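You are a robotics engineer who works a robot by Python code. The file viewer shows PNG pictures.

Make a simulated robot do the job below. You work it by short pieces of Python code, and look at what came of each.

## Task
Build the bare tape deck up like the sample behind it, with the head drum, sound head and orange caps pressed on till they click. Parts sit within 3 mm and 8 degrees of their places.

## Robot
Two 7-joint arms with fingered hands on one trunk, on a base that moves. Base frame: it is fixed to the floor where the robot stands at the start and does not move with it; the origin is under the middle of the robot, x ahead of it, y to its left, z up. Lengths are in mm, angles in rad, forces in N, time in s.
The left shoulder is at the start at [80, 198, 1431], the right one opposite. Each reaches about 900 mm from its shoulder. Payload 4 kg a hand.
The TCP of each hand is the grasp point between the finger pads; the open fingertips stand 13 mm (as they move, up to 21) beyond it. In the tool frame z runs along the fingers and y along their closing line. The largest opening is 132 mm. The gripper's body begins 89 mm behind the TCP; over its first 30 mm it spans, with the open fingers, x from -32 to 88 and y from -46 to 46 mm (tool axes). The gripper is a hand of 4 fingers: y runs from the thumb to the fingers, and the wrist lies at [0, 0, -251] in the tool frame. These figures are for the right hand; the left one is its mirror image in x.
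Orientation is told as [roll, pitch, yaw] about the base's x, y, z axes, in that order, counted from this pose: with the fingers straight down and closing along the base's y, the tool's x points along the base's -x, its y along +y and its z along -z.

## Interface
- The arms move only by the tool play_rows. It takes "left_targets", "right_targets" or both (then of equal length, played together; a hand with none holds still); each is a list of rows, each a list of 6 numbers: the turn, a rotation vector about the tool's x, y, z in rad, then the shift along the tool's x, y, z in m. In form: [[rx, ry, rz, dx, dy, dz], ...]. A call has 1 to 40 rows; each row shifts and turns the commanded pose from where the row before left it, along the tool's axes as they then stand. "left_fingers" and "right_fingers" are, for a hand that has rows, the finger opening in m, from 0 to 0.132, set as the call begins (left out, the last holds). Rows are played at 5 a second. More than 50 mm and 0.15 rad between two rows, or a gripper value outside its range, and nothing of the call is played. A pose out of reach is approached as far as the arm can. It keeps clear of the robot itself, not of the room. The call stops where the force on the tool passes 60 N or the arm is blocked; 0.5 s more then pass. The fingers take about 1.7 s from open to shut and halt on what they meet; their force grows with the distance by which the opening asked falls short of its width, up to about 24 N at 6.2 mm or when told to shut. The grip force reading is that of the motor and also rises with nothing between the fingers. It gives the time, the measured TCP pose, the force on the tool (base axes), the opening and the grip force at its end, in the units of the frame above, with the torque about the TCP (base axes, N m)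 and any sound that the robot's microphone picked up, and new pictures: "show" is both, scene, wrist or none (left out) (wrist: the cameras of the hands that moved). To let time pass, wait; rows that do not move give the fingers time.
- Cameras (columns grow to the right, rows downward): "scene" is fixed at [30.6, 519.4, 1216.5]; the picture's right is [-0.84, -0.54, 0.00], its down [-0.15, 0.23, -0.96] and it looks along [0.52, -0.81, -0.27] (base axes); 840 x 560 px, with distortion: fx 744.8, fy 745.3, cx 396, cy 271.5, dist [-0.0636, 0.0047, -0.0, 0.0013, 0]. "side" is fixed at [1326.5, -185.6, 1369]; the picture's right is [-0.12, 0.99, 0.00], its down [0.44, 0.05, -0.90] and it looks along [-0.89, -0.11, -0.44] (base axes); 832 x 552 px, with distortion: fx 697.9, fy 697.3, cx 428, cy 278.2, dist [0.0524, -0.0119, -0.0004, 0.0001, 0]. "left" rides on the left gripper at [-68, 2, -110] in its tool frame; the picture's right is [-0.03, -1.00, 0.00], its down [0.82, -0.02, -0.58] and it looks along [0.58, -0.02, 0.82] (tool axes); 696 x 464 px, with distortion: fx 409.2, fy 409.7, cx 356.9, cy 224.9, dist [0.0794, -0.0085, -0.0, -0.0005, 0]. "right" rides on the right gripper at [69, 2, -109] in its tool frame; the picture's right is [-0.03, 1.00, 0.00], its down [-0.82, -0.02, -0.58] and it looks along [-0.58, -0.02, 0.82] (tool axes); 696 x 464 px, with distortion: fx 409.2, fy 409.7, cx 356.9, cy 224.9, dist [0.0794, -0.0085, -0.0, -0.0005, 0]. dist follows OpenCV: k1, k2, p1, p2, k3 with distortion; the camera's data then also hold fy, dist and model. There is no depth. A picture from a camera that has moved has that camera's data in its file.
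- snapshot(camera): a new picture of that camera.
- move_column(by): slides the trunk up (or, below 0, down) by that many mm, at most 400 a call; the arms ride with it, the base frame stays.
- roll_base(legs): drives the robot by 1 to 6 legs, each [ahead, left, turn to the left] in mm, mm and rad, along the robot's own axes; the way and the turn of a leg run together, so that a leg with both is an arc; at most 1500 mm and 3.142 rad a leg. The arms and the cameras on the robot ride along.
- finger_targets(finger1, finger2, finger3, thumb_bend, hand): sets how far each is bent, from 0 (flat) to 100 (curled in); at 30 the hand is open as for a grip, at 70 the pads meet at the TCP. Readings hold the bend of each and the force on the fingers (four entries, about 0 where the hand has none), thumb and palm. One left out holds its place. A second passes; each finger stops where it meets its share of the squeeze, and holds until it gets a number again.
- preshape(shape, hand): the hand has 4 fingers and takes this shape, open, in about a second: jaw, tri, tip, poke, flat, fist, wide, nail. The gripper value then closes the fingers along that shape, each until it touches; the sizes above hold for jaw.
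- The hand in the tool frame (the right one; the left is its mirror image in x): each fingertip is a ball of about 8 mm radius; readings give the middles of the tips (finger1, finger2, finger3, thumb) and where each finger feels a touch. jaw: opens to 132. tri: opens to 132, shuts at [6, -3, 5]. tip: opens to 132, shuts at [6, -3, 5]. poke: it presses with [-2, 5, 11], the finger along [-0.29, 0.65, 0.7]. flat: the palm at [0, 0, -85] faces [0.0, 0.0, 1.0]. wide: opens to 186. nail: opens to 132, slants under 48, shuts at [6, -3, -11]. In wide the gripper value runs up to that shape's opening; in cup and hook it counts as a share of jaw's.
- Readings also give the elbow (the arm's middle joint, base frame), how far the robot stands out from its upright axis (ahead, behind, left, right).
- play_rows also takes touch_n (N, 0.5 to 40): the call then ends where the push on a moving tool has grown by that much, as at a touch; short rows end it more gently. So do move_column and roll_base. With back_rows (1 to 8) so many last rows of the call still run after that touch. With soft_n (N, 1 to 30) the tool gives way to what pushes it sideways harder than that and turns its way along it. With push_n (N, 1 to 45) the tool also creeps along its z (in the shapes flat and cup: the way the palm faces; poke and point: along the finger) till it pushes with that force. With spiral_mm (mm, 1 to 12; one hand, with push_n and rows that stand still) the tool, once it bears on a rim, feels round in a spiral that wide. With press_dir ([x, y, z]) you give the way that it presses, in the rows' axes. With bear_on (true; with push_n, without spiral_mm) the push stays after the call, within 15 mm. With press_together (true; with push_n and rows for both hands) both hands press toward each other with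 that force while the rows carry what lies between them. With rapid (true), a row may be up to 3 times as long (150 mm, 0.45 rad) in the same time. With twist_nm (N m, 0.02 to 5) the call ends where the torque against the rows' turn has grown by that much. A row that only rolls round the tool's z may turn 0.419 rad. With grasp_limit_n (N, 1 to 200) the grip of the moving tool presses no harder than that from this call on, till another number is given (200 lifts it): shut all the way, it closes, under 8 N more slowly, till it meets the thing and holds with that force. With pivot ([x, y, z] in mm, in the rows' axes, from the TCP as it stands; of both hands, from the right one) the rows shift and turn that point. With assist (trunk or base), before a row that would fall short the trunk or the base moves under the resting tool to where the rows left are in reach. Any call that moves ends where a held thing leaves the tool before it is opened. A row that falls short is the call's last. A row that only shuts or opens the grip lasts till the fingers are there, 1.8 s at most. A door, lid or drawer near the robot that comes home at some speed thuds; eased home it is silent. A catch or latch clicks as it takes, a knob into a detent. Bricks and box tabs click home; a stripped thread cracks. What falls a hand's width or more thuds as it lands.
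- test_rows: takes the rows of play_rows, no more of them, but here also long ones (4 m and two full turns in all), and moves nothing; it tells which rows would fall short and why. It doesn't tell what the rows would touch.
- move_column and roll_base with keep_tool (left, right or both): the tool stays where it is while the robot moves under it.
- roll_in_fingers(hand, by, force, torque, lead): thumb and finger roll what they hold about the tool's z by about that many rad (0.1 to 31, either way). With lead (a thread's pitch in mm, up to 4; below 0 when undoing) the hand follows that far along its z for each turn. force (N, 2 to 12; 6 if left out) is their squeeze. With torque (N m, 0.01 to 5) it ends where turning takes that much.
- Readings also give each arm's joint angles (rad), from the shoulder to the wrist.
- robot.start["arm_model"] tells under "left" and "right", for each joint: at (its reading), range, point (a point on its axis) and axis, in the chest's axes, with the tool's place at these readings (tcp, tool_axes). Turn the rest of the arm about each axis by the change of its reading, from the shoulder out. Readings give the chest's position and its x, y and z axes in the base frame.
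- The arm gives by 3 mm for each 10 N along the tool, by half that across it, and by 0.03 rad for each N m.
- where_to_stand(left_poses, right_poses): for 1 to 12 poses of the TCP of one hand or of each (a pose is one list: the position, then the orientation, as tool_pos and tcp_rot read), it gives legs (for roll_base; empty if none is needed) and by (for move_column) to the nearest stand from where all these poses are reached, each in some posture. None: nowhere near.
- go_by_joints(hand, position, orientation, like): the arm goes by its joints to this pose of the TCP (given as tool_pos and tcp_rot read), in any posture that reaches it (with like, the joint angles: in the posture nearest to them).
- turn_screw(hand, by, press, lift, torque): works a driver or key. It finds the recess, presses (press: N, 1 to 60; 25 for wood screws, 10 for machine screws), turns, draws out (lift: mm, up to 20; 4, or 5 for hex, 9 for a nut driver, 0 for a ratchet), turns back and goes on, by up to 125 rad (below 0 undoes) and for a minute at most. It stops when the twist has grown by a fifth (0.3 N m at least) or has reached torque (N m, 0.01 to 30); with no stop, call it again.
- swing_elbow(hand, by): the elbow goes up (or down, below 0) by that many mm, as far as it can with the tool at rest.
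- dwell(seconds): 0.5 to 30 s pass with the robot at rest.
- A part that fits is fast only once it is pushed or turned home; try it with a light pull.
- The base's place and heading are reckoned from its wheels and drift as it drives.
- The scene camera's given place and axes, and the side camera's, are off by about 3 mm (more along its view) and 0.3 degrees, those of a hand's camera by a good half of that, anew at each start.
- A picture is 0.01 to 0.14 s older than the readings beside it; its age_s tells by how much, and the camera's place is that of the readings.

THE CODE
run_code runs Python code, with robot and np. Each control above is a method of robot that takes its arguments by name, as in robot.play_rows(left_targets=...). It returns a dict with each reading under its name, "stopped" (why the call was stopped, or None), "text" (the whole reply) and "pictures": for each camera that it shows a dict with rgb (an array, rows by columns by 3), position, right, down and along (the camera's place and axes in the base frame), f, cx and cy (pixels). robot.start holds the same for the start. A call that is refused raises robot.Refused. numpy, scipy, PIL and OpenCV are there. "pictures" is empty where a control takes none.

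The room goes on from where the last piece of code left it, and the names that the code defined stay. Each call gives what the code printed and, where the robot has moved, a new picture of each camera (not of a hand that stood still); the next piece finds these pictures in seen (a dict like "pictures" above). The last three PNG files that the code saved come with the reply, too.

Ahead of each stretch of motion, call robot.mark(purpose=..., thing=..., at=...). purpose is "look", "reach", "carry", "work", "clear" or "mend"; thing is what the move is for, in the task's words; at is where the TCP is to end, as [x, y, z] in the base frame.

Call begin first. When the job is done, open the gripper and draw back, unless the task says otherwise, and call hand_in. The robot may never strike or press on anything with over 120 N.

Request:
begin()

```text
The code runs in /workdir/runs/start0.
time_s: 0.0
left_tool_pos: [572.5, -70.6, 986.6]
left_tcp_rot: [0.002, 0.001, 0.0]
left_contact_force: [0.4, -0.6, 0.0]
left_ft_torque: [-0.01, -0.01, 0.01]
left_width: 131.8
left_grasp_force: 0.0
left_shape: jaw
left_bend: [30.0, 30.0, 30.0, 30.0]
left_finger forces: [0.0, 0.0, 0.0, 0.0, 0.1, 0.1]
left_fingertips: [[-18.0, 74.8, 5.1], [17.8, 74.4, 4.9], [18.0, -73.8, 5.5], [-18.2, -74.8, 5.6]]
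left_joint angles: [-0.497, 0.864, -0.262, 1.203, 2.321, 2.267, -1.894]
left_elbow: [301.3, 78.7, 1203.5]
right_tool_pos: [274.3, -368.1, 987.1]
right_tcp_rot: [0.003, 0.0, 0.0]
right_contact_force: [-1.7, 0.3, 0.0]
right_ft_torque: [0.02, 0.01, 0.03]
right_width: 131.7
right_grasp_force: 0.1
right_shape: jaw
right_bend: [30.0, 30.0, 30.0, 30.0]
right_finger forces: [0.0, 0.0, 0.1, 0.0, 0.0, 0.0]
right_fingertips: [[17.8, 73.8, 5.7], [-17.9, 73.7, 5.1], [-17.7, -73.9, 5.4], [17.9, -74.2, 4.4]]
right_joint angles: [0.723, -0.677, 0.888, 1.796, 2.012, 2.677, -0.281]
right_elbow: [53.2, -174.5, 1144.0]
trunk travel left (down, up): [-840.0, 0.0]
robot x, y, heading: [0.2, -0.1, 0.006]
stands out: [667.0, 275.0, 288.0, 451.0]
chest position: [1.7, -1.7, 1431.0]
chest axes: [[1.0, 0.0, -0.0019], [0.0, 1.0, 0.0011], [0.0019, -0.0011, 1.0]]
at 0 s; pictures: scene, right, left, side
```

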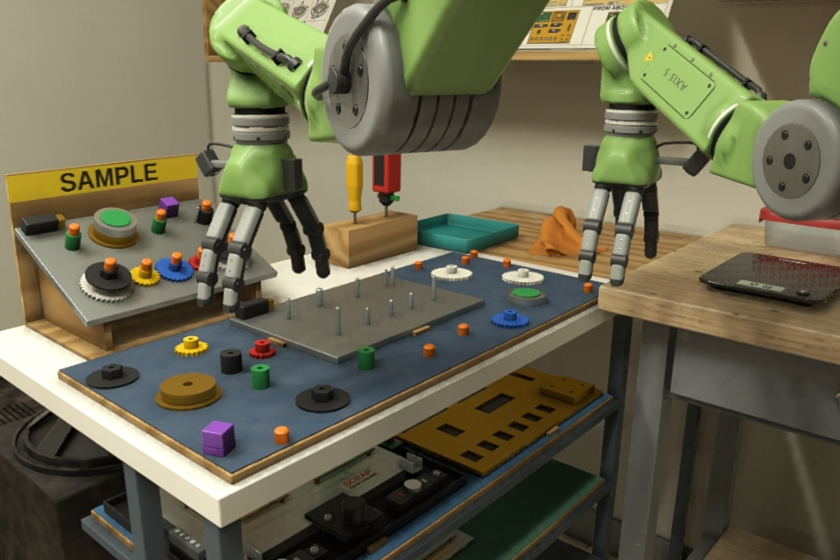

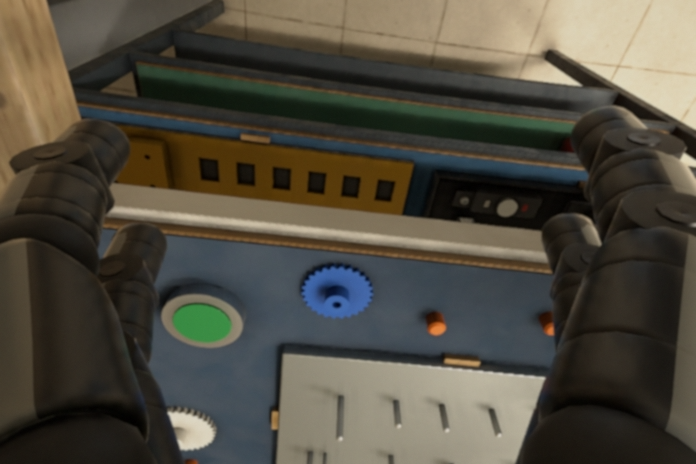

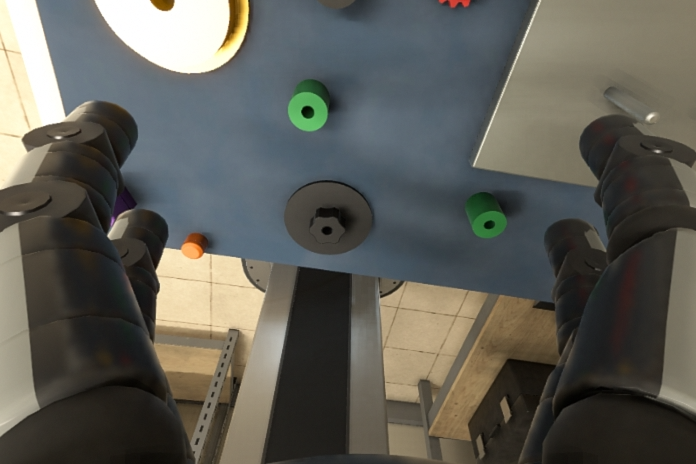

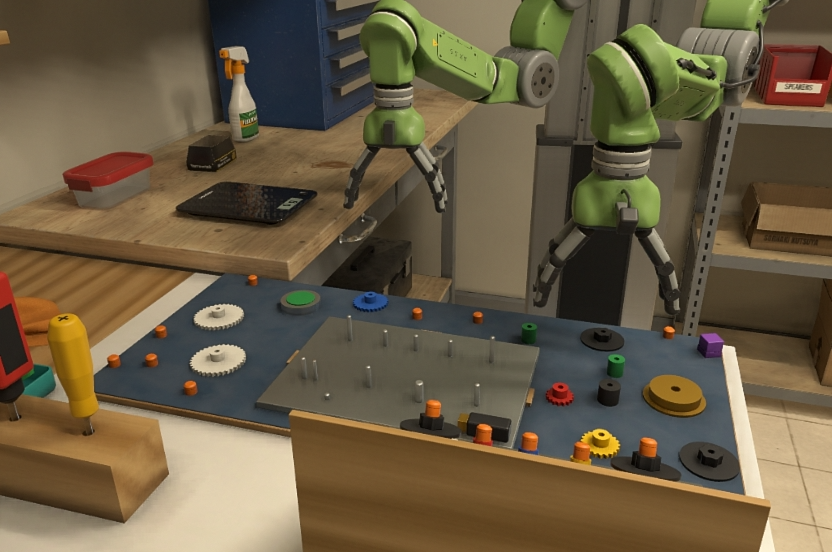

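```python
import numpy as np, cv2
from PIL import Image
print(robot.start.keys())
P=robot.start['pictures']
for k,v in P.items():
    print(k,{a:(b if a!='rgb' else b.shape) for a,b in v.items()})
def crop(img,x0,y0,x1,y1,s,name):
    im=Image.fromarray(img[y0:y1,x0:x1]).resize(((x1-x0)*s,(y1-y0)*s),Image.BICUBIC)
    im.save(name)
crop(P['scene']['rgb'],0,140,300,350,5,'a.png')
crop(P['scene']['rgb'],50,230,620,490,3,'b.png')
crop(P['side']['rgb'],80,250,780,500,2,'c.png')
print(robot.start['arm_model'])
```

```text
dict_keys(['stopped', 'text', 'time_s', 'left_tool_pos', 'left_tcp_rot', 'left_contact_force', 'left_ft_torque', 'left_width', 'left_grasp_force', 'left_shape', 'left_bend', 'left_finger forces', 'left_fingertips', 'left_joint angles', 'left_elbow', 'right_tool_pos', 'right_tcp_rot', 'right_contact_force', 'right_ft_torque', 'right_width', 'right_grasp_force', 'right_shape', 'right_bend', 'right_finger forces', 'right_fingertips', 'right_joint angles', 'right_elbow', 'trunk travel left (down, up)', 'robot x, y, heading', 'stands out', 'chest position', 'chest axes', 'pictures', 'arm_model'])
scene {'position': array([  30.6,  519.4, 1216.5]), 'right': array([-0.8415, -0.5403,  0.    ]), 'down': array([-0.1456,  0.2268, -0.963 ]), 'along': array([ 0.5203, -0.8103, -0.2695]), 'f': 744.8, 'cx': 396.0, 'cy': 271.5, 'fy': 745.3, 'dist': array([-0.0636,  0.0047, -0.    ,  0.0013,  0.    ]), 'model': 'radial', 'age_s': 0.086, 'rgb': (560, 840, 3)}
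right {'position': array([ 206.3, -366.9, 1095.1]), 'right': array([ 2.630e-02,  9.997e-01, -5.000e-04]), 'down': array([ 0.8154, -0.0212,  0.5785]), 'along': array([ 0.5784, -0.0156, -0.8157]), 'f': 409.2, 'cx': 356.9, 'cy': 224.9, 'fy': 409.7, 'dist': array([ 0.0794, -0.0085, -0.    , -0.0005,  0.    ]), 'model': 'radial', 'age_s': 0.081, 'rgb': (464, 696, 3)}
left {'position': array([ 639.8,  -68.1, 1096.3]), 'right': array([ 0.0261, -0.9997, -0.0013]), 'down': array([-0.8144, -0.022 ,  0.5799]), 'along': array([-0.5797, -0.0141, -0.8147]), 'f': 409.2, 'cx': 356.9, 'cy': 224.9, 'fy': 409.7, 'dist': array([ 0.0794, -0.0085, -0.    , -0.0005,  0.    ]), 'model': 'radial', 'age_s': 0.093, 'rgb': (464, 696, 3)}
side {'position': array([1326.5, -185.6, 1369. ]), 'right': array([-0.1237,  0.9923,  0.    ]), 'down': array([ 0.4352,  0.0542, -0.8987]), 'along': array([-0.8918, -0.1111, -0.4386]), 'f': 697.9, 'cx': 428.0, 'cy': 278.2, 'fy': 697.3, 'dist': array([ 0.0524, -0.0119, -0.0004,  0.0001,  0.    ]), 'model': 'radial', 'age_s': 0.064, 'rgb': (552, 832, 3)}
{'left': {'at': [-0.49707, 0.86376, -0.26215, 1.2034, 2.32164, 2.26771, -1.89351], 'range': [[-1.8675, 1.8675], [-1.15192, 2.16421], [-0.45379, 1.65806], [0.03491, 2.56563], [-2.86234, 2.86234], [-2.86234, 2.86234], [-3.00197, 3.00197]], 'point': [[77.1, 199.2, 100.1], [77.3, 199.1, 0.1], [189.7, 138.1, -108.7], [299.6, 78.5, -226.5], [390.4, 29.2, -238.7], [567.7, -67.0, -190.1], [567.9, -67.1, -260.1]], 'axis': [[-0.0019, 0.0011, 1.0], [-0.4768, -0.879, 0.0], [-0.4768, -0.879, 0.0], [-0.4768, -0.879, 0.0], [-0.8546, 0.4635, -0.2341], [-0.2761, 0.8218, 0.4984], [-0.0028, 0.0012, 1.0]], 'slides': [False, False, False, False, False, False, False], 'tcp': [568.5, -67.3, -441.5], 'tool_axes': [[-1.0, 0.0, -0.0028], [0.0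, 1.0, -0.0012], [0.0028, -0.0012, -1.0]]}, 'right': {'at': [0.72187, -0.67806, 0.88767, 1.79577, 2.01271, 2.67768, -0.2803], 'range': [[-1.8675, 1.8675], [-1.15192, 2.16421], [-0.45379, 1.65806], [0.03491, 2.56563], [-2.86234, 2.86234], [-2.86234, 2.86234], [-3.00197, 3.00197]], 'point': [[77.1, -195.9, 100.5], [77.3, -196.0, 0.5], [-1.6, -126.5, -130.5], [51.4, -173.1, -287.1], [129.3, -241.6, -278.5], [270.3, -365.9, -190.7], [270.5, -366.0, -260.7]], 'axis': [[0.0019, -0.0011, -1.0], [-0.6608, -0.7506, -0.0005], [-0.6608, -0.7506, -0.0005], [-0.6608, -0.7506, -0.0005], [0.6799, -0.5989, 0.4231], [0.8336, -0.2402, -0.4975], [0.0029, -0.0011, -1.0]], 'slides': [False, False, False, False, False, False, False], 'tcp': [271.1, -366.2, -442.0], 'tool_axes': [[-1.0, 0.0002, -0.0029], [0.0002, 1.0, -0.0011], [0.0029, -0.0011, -1.0]]}}
at 0 s; pictures: a.png, b.png, c.png
```

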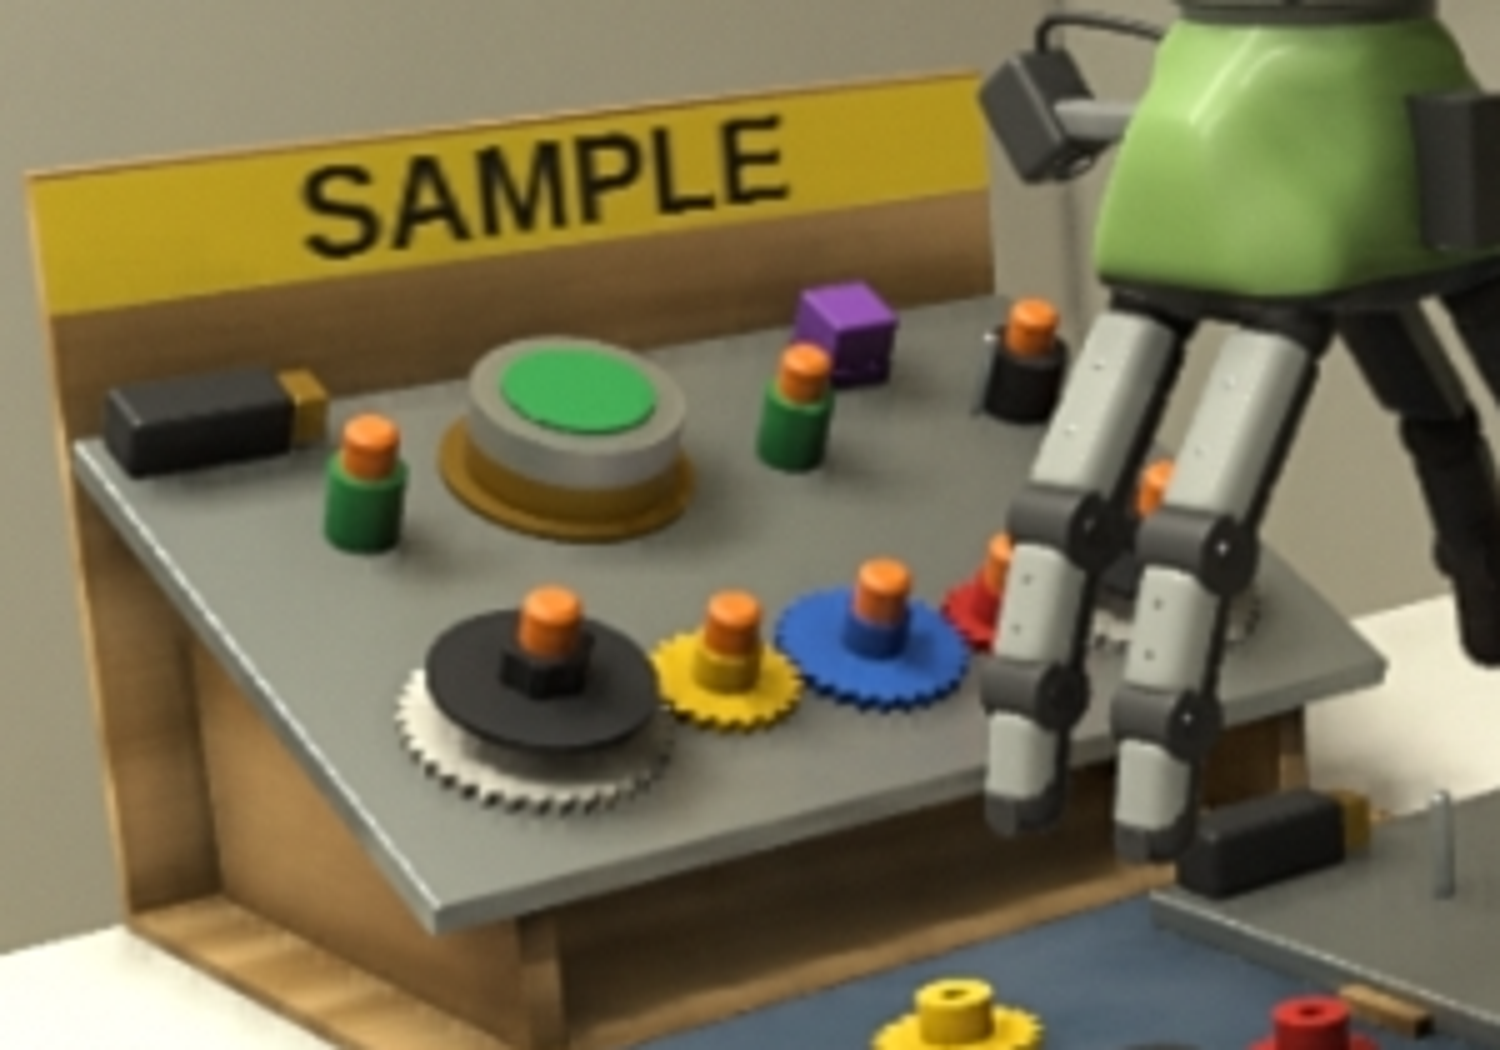

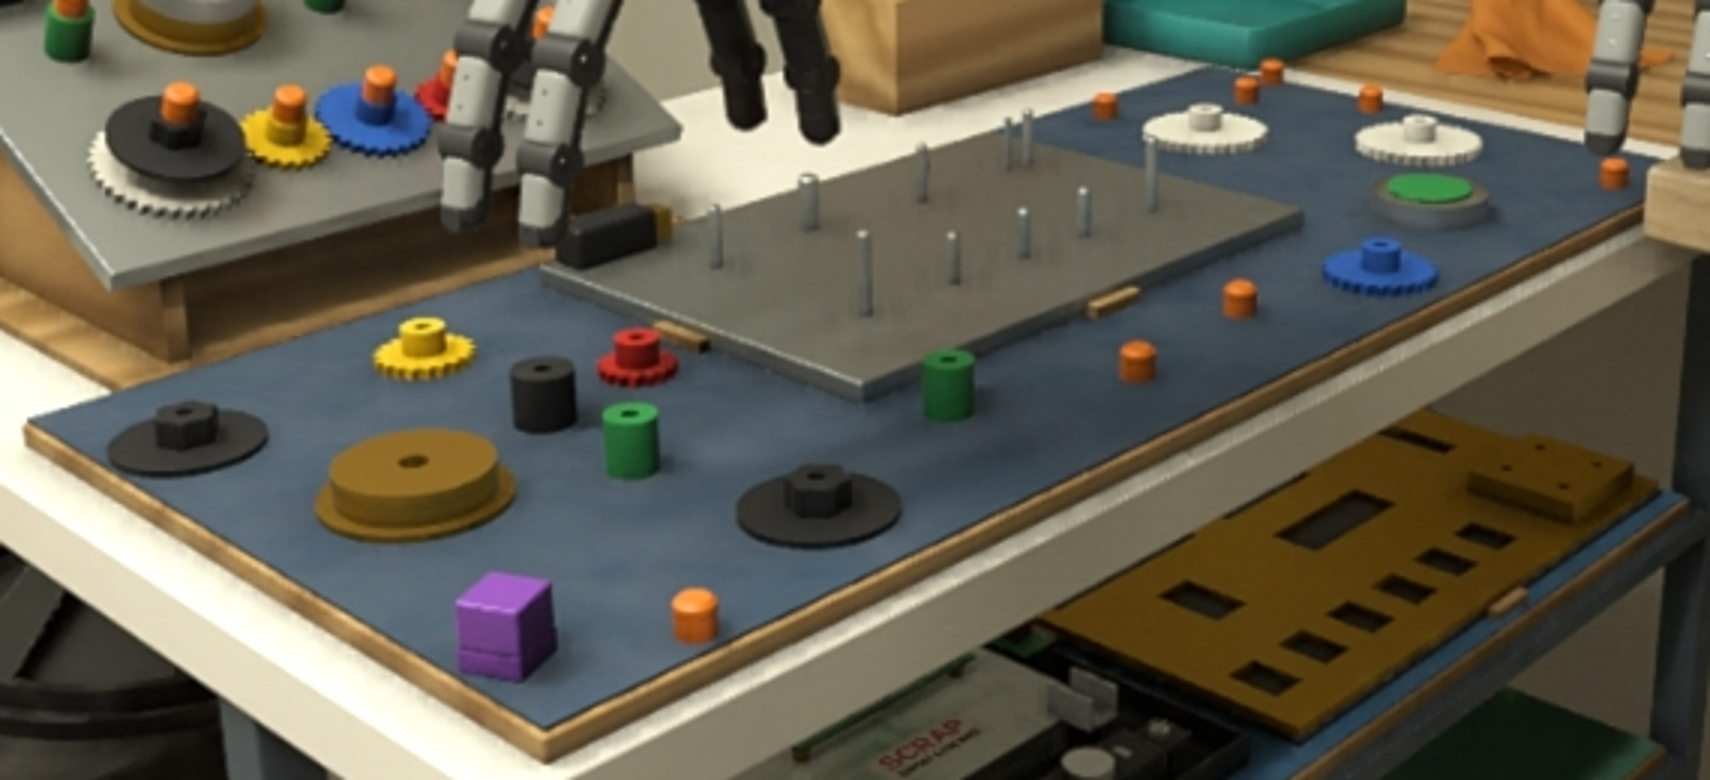

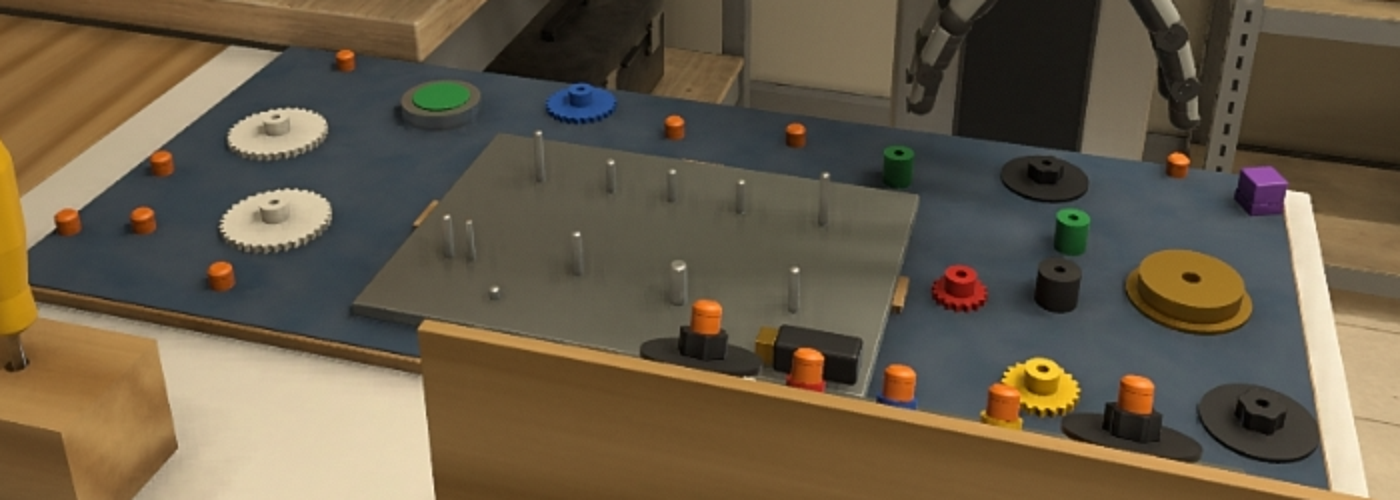

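```python
from scipy.spatial.transform import Rotation as Rot
from scipy.optimize import least_squares
def Kof(c): return np.array([[c['f'],0,c['cx']],[0,c['fy'],c['cy']],[0,0,1.]])
def Rof(c):
    R=np.array([c['right'],c['down'],c['along']],float)
    u,s,vt=np.linalg.svd(R); return u@vt
def proj(c,X):
    X=np.atleast_2d(np.array(X,float))
    Xc=(X-c['position'])@Rof(c).T
    x=Xc[:,0]/Xc[:,2]; y=Xc[:,1]/Xc[:,2]
    k1,k2,p1,p2,k3=c['dist']; r2=x*x+y*y
    d=1+k1*r2+k2*r2*r2+k3*r2**3
    xd=x*d+2*p1*x*y+p2*(r2+2*x*x); yd=y*d+p1*(r2+2*y*y)+2*p2*x*y
    return np.stack([c['f']*xd+c['cx'],c['fy']*yd+c['cy']],1)
def ray(c,uv):
    p=cv2.undistortPointsIter(np.array(uv,float).reshape(1,1,2),Kof(c),np.array(c['dist'],float),None,None,(3,50,1e-10)).ravel()
    d=Rof(c).T@np.array([p[0],p[1],1.]); return d/np.linalg.norm(d)
def onz(c,uv,z):
    d=ray(c,uv); return c['position']+d*(z-c['position'][2])/d[2]
def tri(obs):
    A=np.zeros((3,3));b=np.zeros(3)
    for c,uv in obs:
        d=ray(c,uv);M=np.eye(3)-np.outer(d,d);A+=M;b+=M@c['position']
    X=np.linalg.solve(A,b)
    return X,[np.round(proj(c,X)[0]-uv,1) for c,uv in obs]
np.set_printoptions(precision=2,suppress=True,linewidth=160)
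from PIL import ImageDraw
def zoom(img,x0,y0,x1,y1,s,name=None,grid=10,pts=None,lines=None,gain=1.0):
    a=np.clip(img[y0:y1,x0:x1].astype(float)*gain,0,255).astype(np.uint8)
    im=Image.fromarray(a).resize(((x1-x0)*s,(y1-y0)*s),Image.BICUBIC)
    d=ImageDraw.Draw(im)
    if grid:
        for x in range((x0//grid+1)*grid,x1,grid):
            X=(x-x0+.5)*s; d.line([(X,0),(X,8)],fill=(255,255,0)); 
            if x%(2*grid)==0: d.text((X-8,10),str(x),fill=(255,255,0))
        for y in range((y0//grid+1)*grid,y1,grid):
            Y=(y-y0+.5)*s; d.line([(0,Y),(8,Y)],fill=(255,255,0)); 
            if y%(2*grid)==0: d.text((10,Y-5),str(y),fill=(255,255,0))
    if pts is not None:
        for u,v in pts:
            X=(u-x0+.5)*s;Y=(v-y0+.5)*s
            d.line([(X-4,Y),(X+4,Y)],fill=(255,0,255));d.line([(X,Y-4),(X,Y+4)],fill=(255,0,255))
    if lines is not None:
        for L in lines:
            d.line([((u-x0+.5)*s,(v-y0+.5)*s) for u,v in L],fill=(255,0,255))
    if name: im.save(name)
    return im
# average several snapshots for less noise
def avg(cam,n=6):
    ims=[]
    for i in range(n):
        r=robot.snapshot(camera=cam); c=r['pictures'][cam]; ims.append(c['rgb'].astype(float))
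    c=dict(c); c['rgb']=np.mean(ims,0).round().astype(np.uint8); c['std']=np.std(ims,0).mean()
    return c
S0={k:avg(k) for k in ['scene','side','left','right']}
for k in S0: print(k,S0[k]['std'],S0[k]['position'],P[k]['position'])
zoom(S0['scene']['rgb'],220,250,500,375,6,'a.png')
zoom(S0['side']['rgb'],250,300,550,450,6,'b.png')
zoom(S0['right']['rgb'],140,250,580,464,4,'c.png')
```

```text
scene 0.6852301956811379 [  30.6  519.4 1216.5] [  30.6  519.4 1216.5]
side 0.6629638436408043 [1326.5 -185.6 1369. ] [1326.5 -185.6 1369. ]
left 3.2332252196331552 [ 639.8  -68.1 1096.3] [ 639.8  -68.1 1096.3]
right 3.4877852984386104 [ 206.3 -366.9 1095.1] [ 206.3 -366.9 1095.1]
at 0 s; pictures: a.png, b.png, c.png
```

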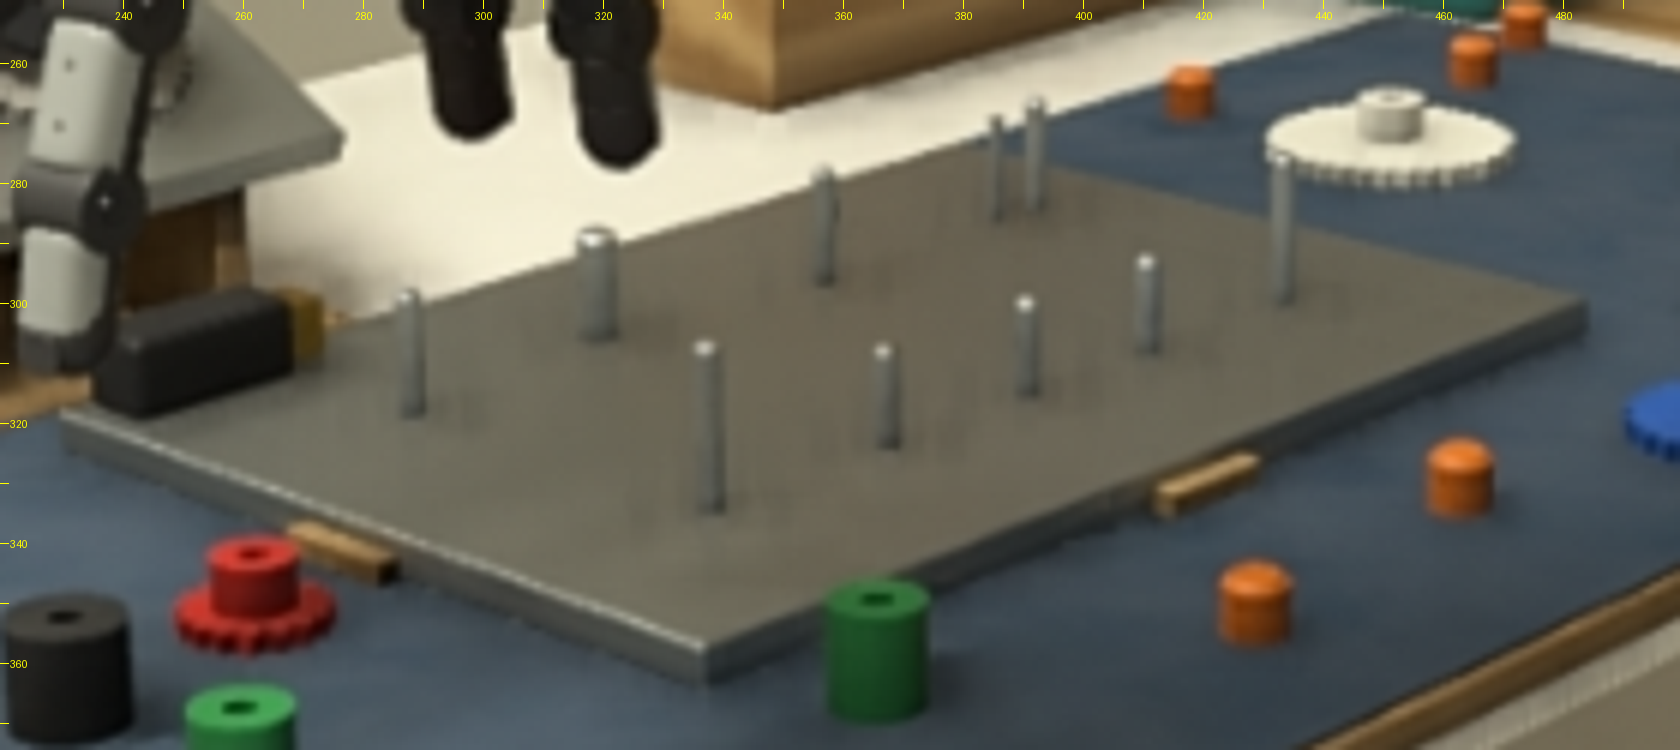

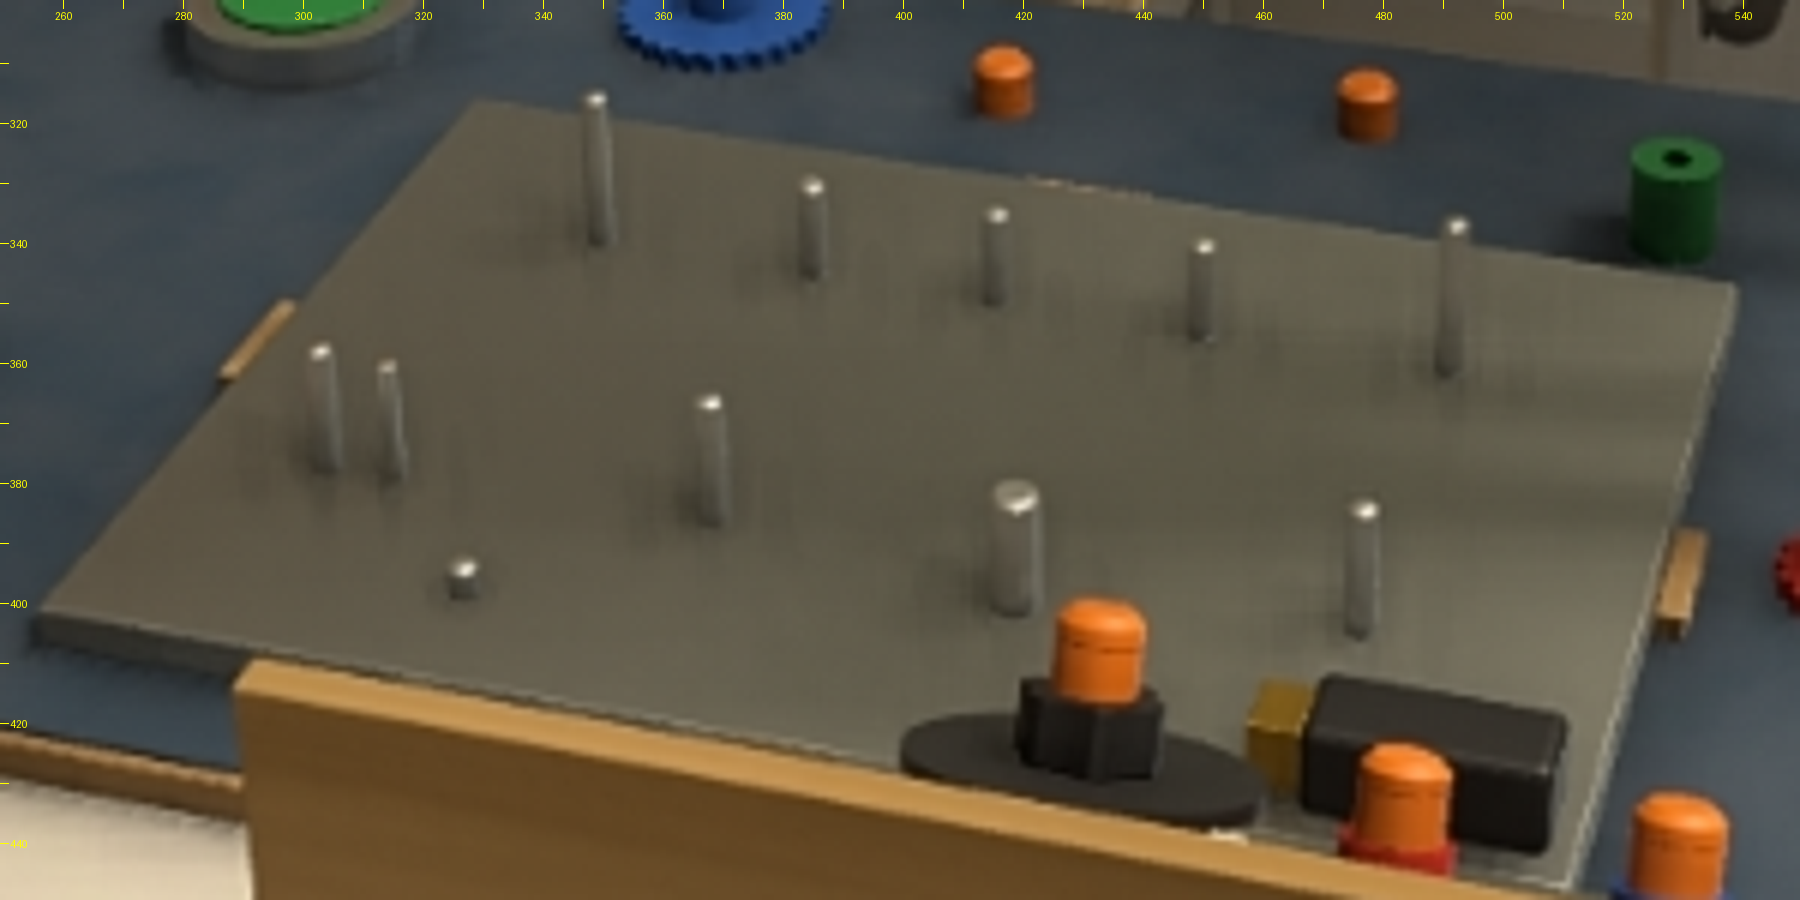

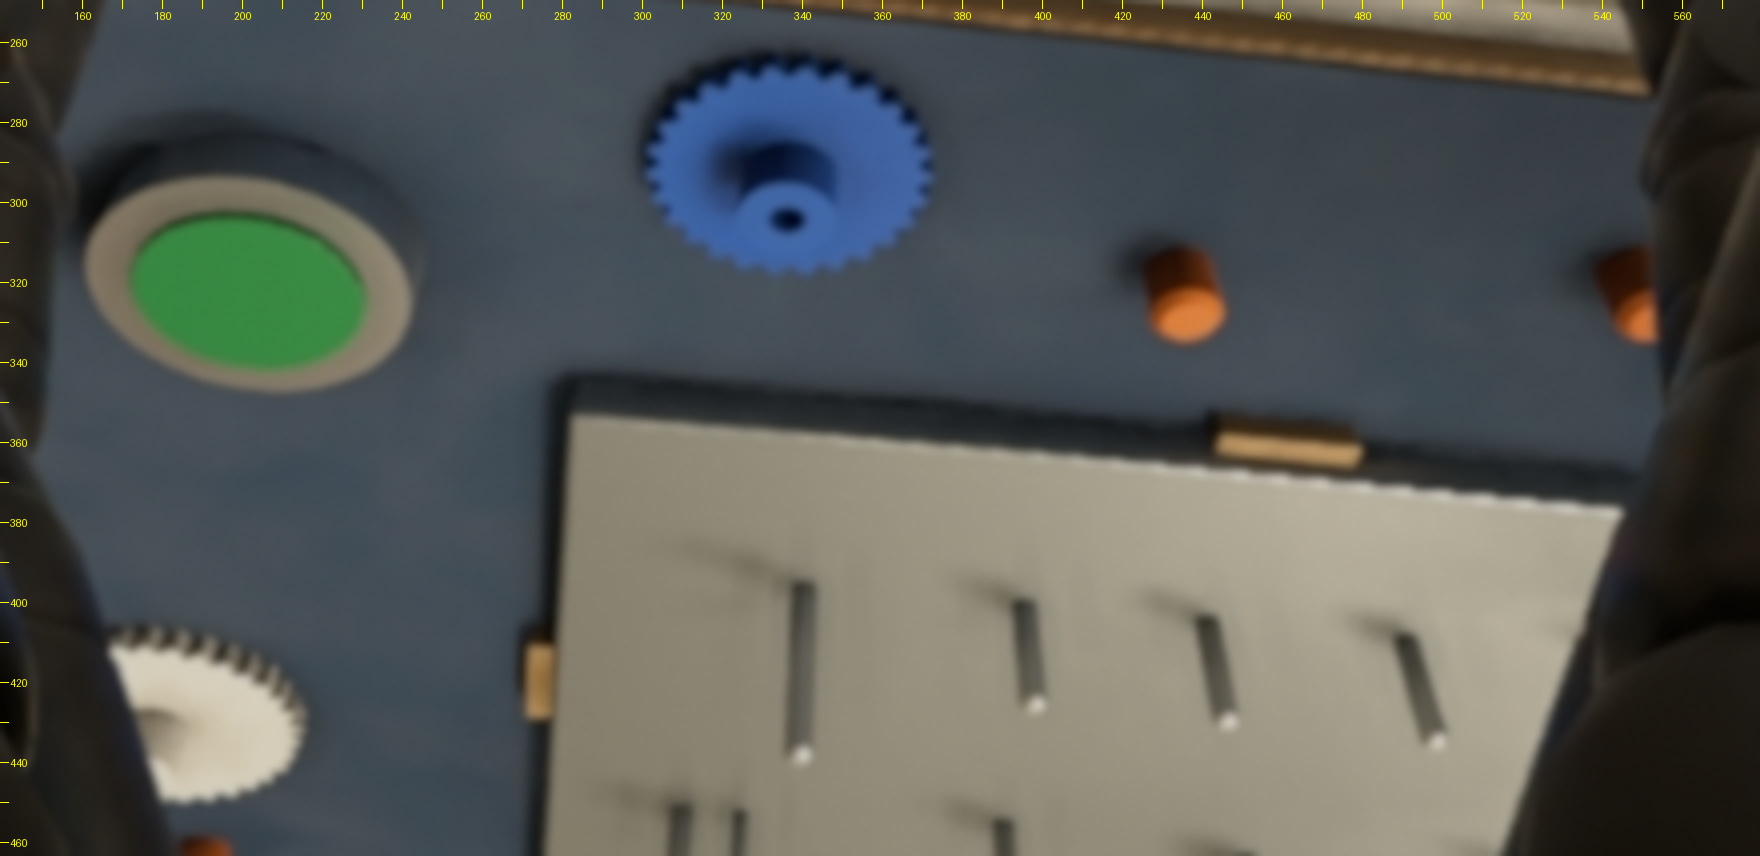

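```python
zoom(S0['scene']['rgb'],70,325,390,465,6,'a.png')
zoom(S0['side']['rgb'],510,310,750,490,7,'b.png')
zoom(S0['left']['rgb'],80,0,680,280,3,'c.png')
```

```text
at 0 s; pictures: a.png, b.png, c.png
```

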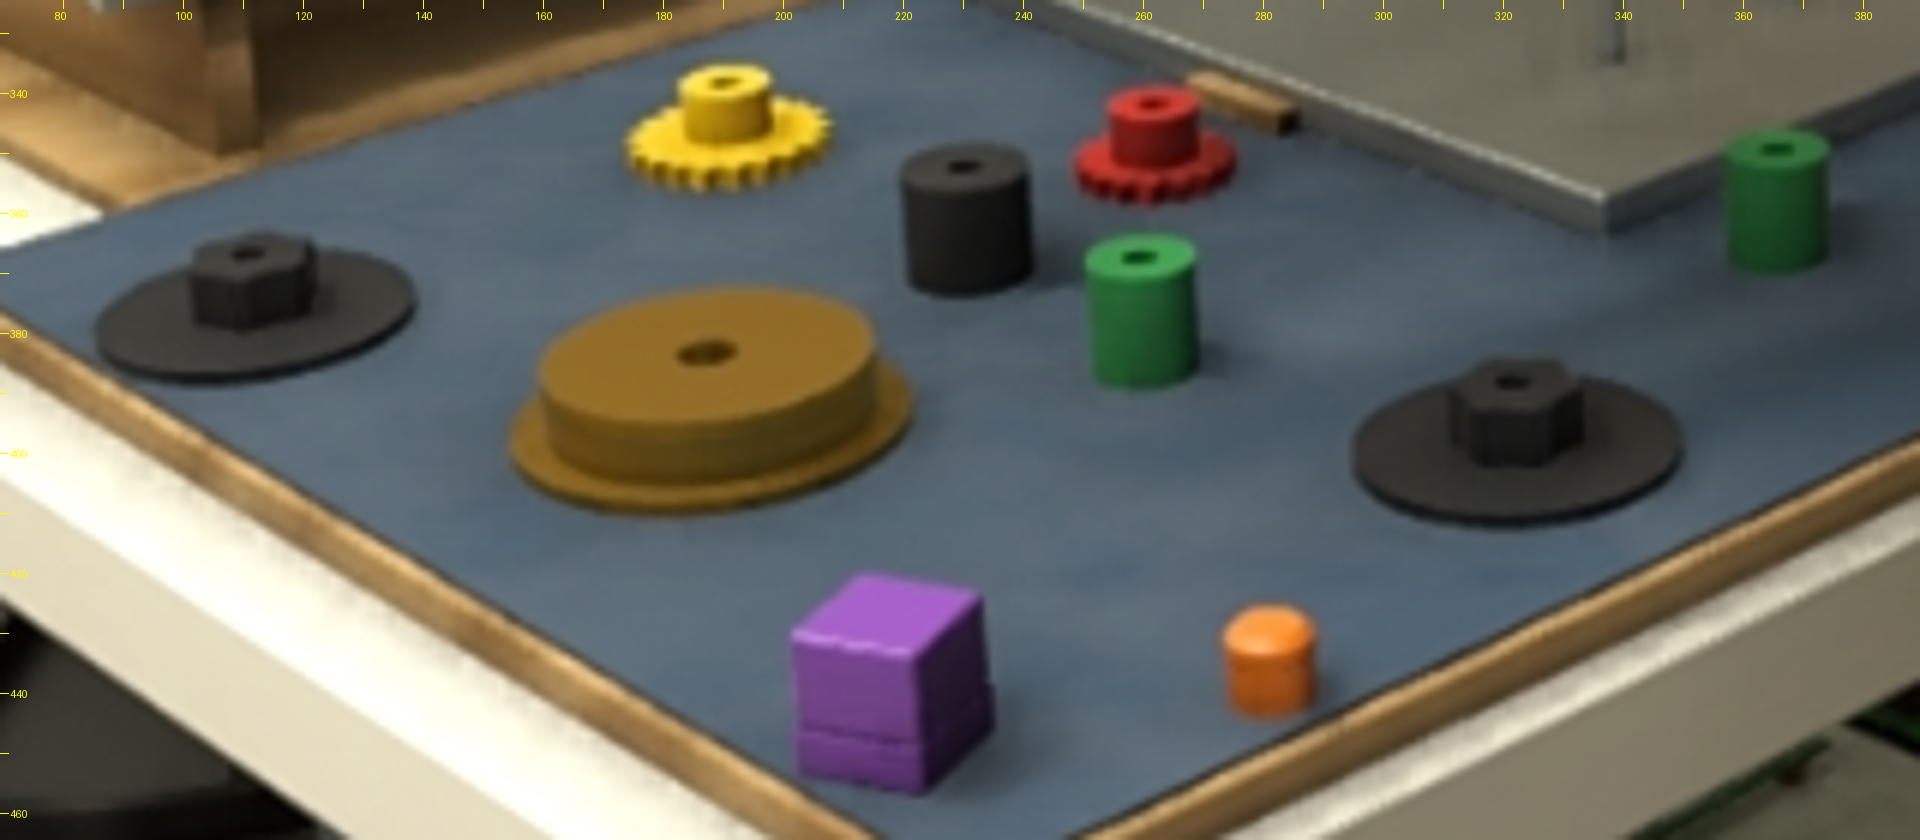

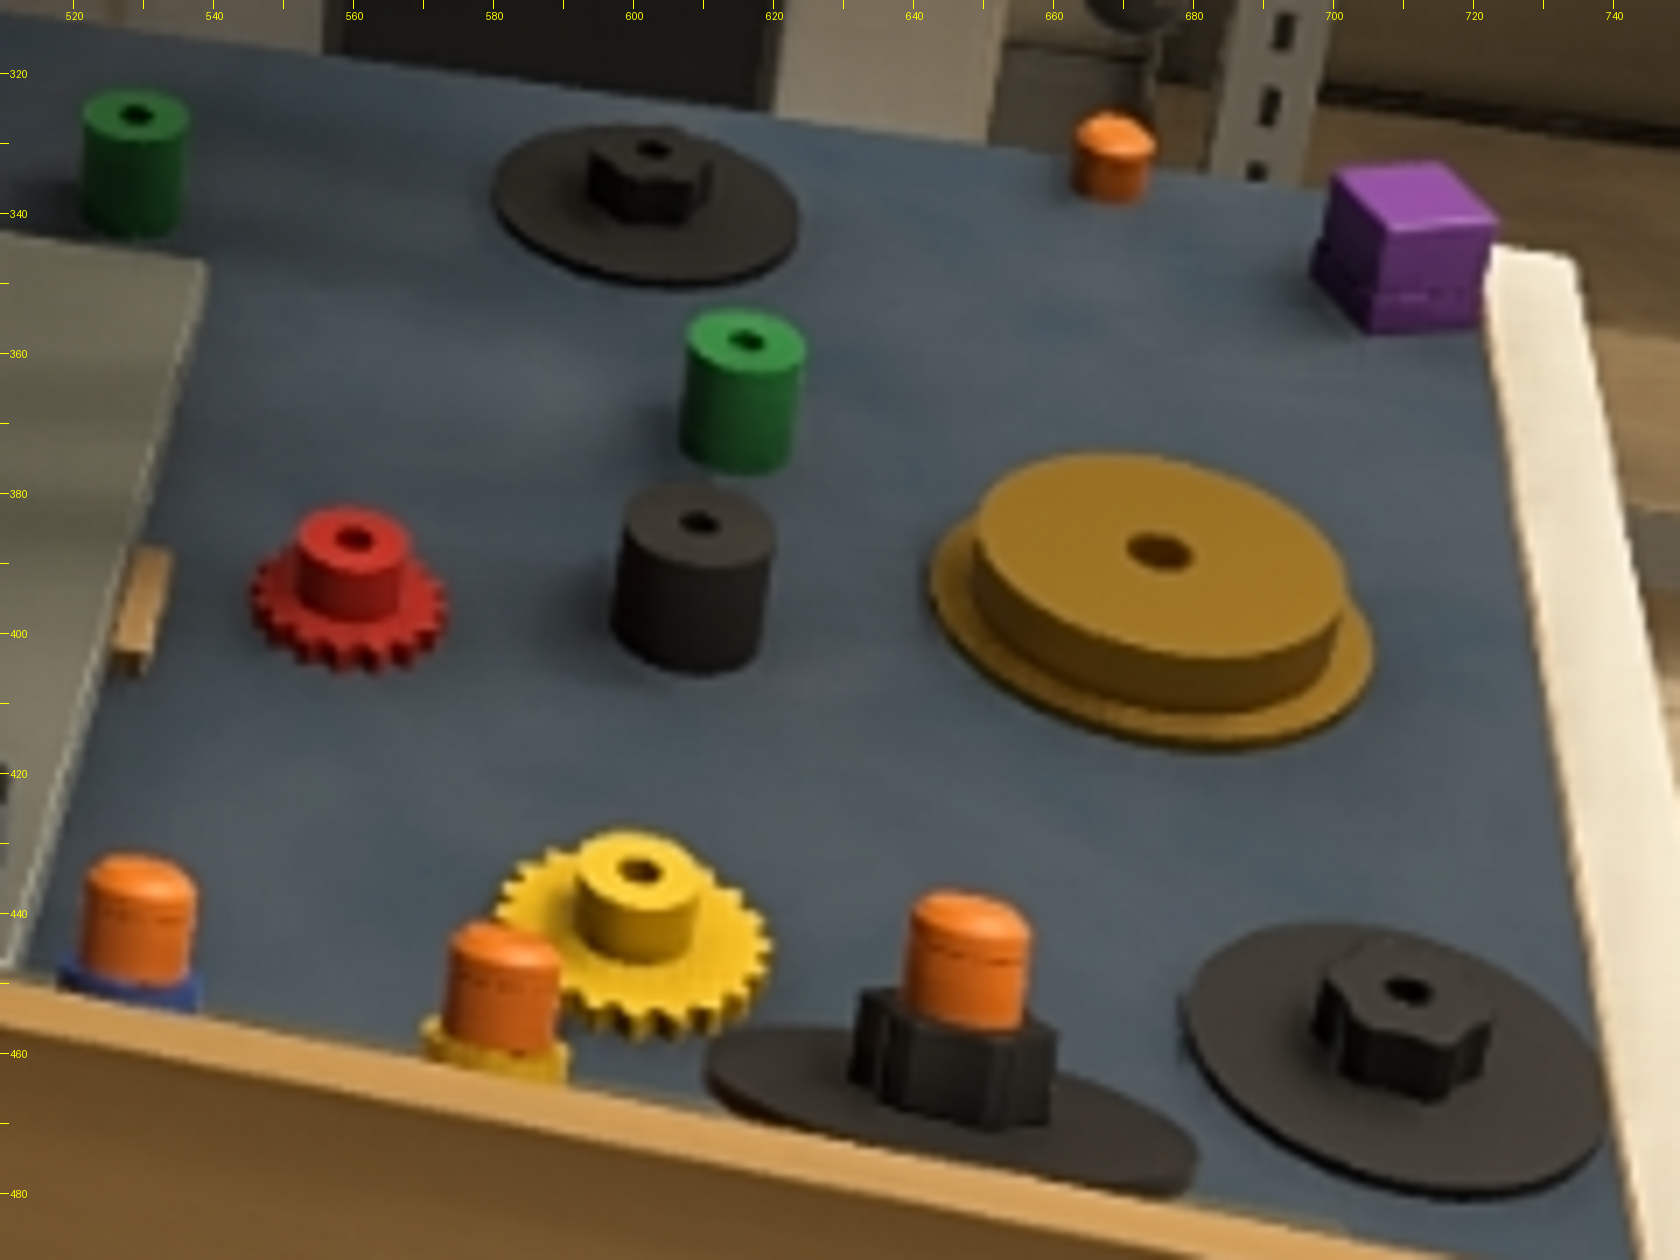

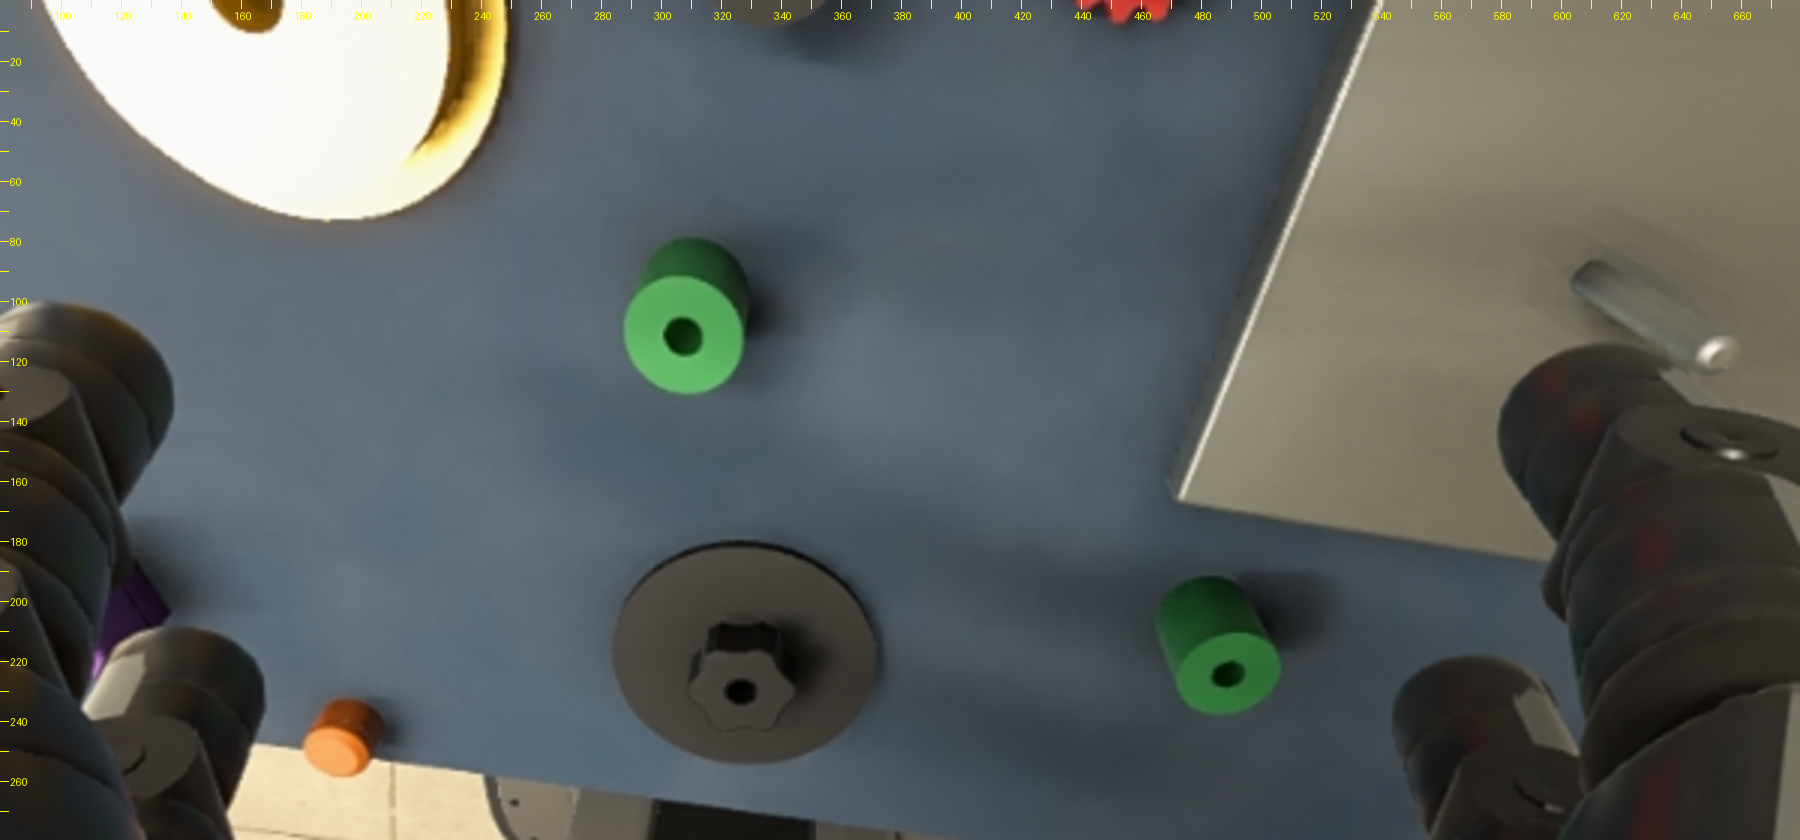

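```python
zoom(S0['scene']['rgb'],400,240,610,365,8,'a.png')
zoom(S0['side']['rgb'],90,265,400,405,6,'b.png')
zoom(S0['scene']['rgb'],140,185,280,290,10,'c.png',gain=1.3)
```

```text
at 0 s; pictures: a.png, b.png, c.png
```

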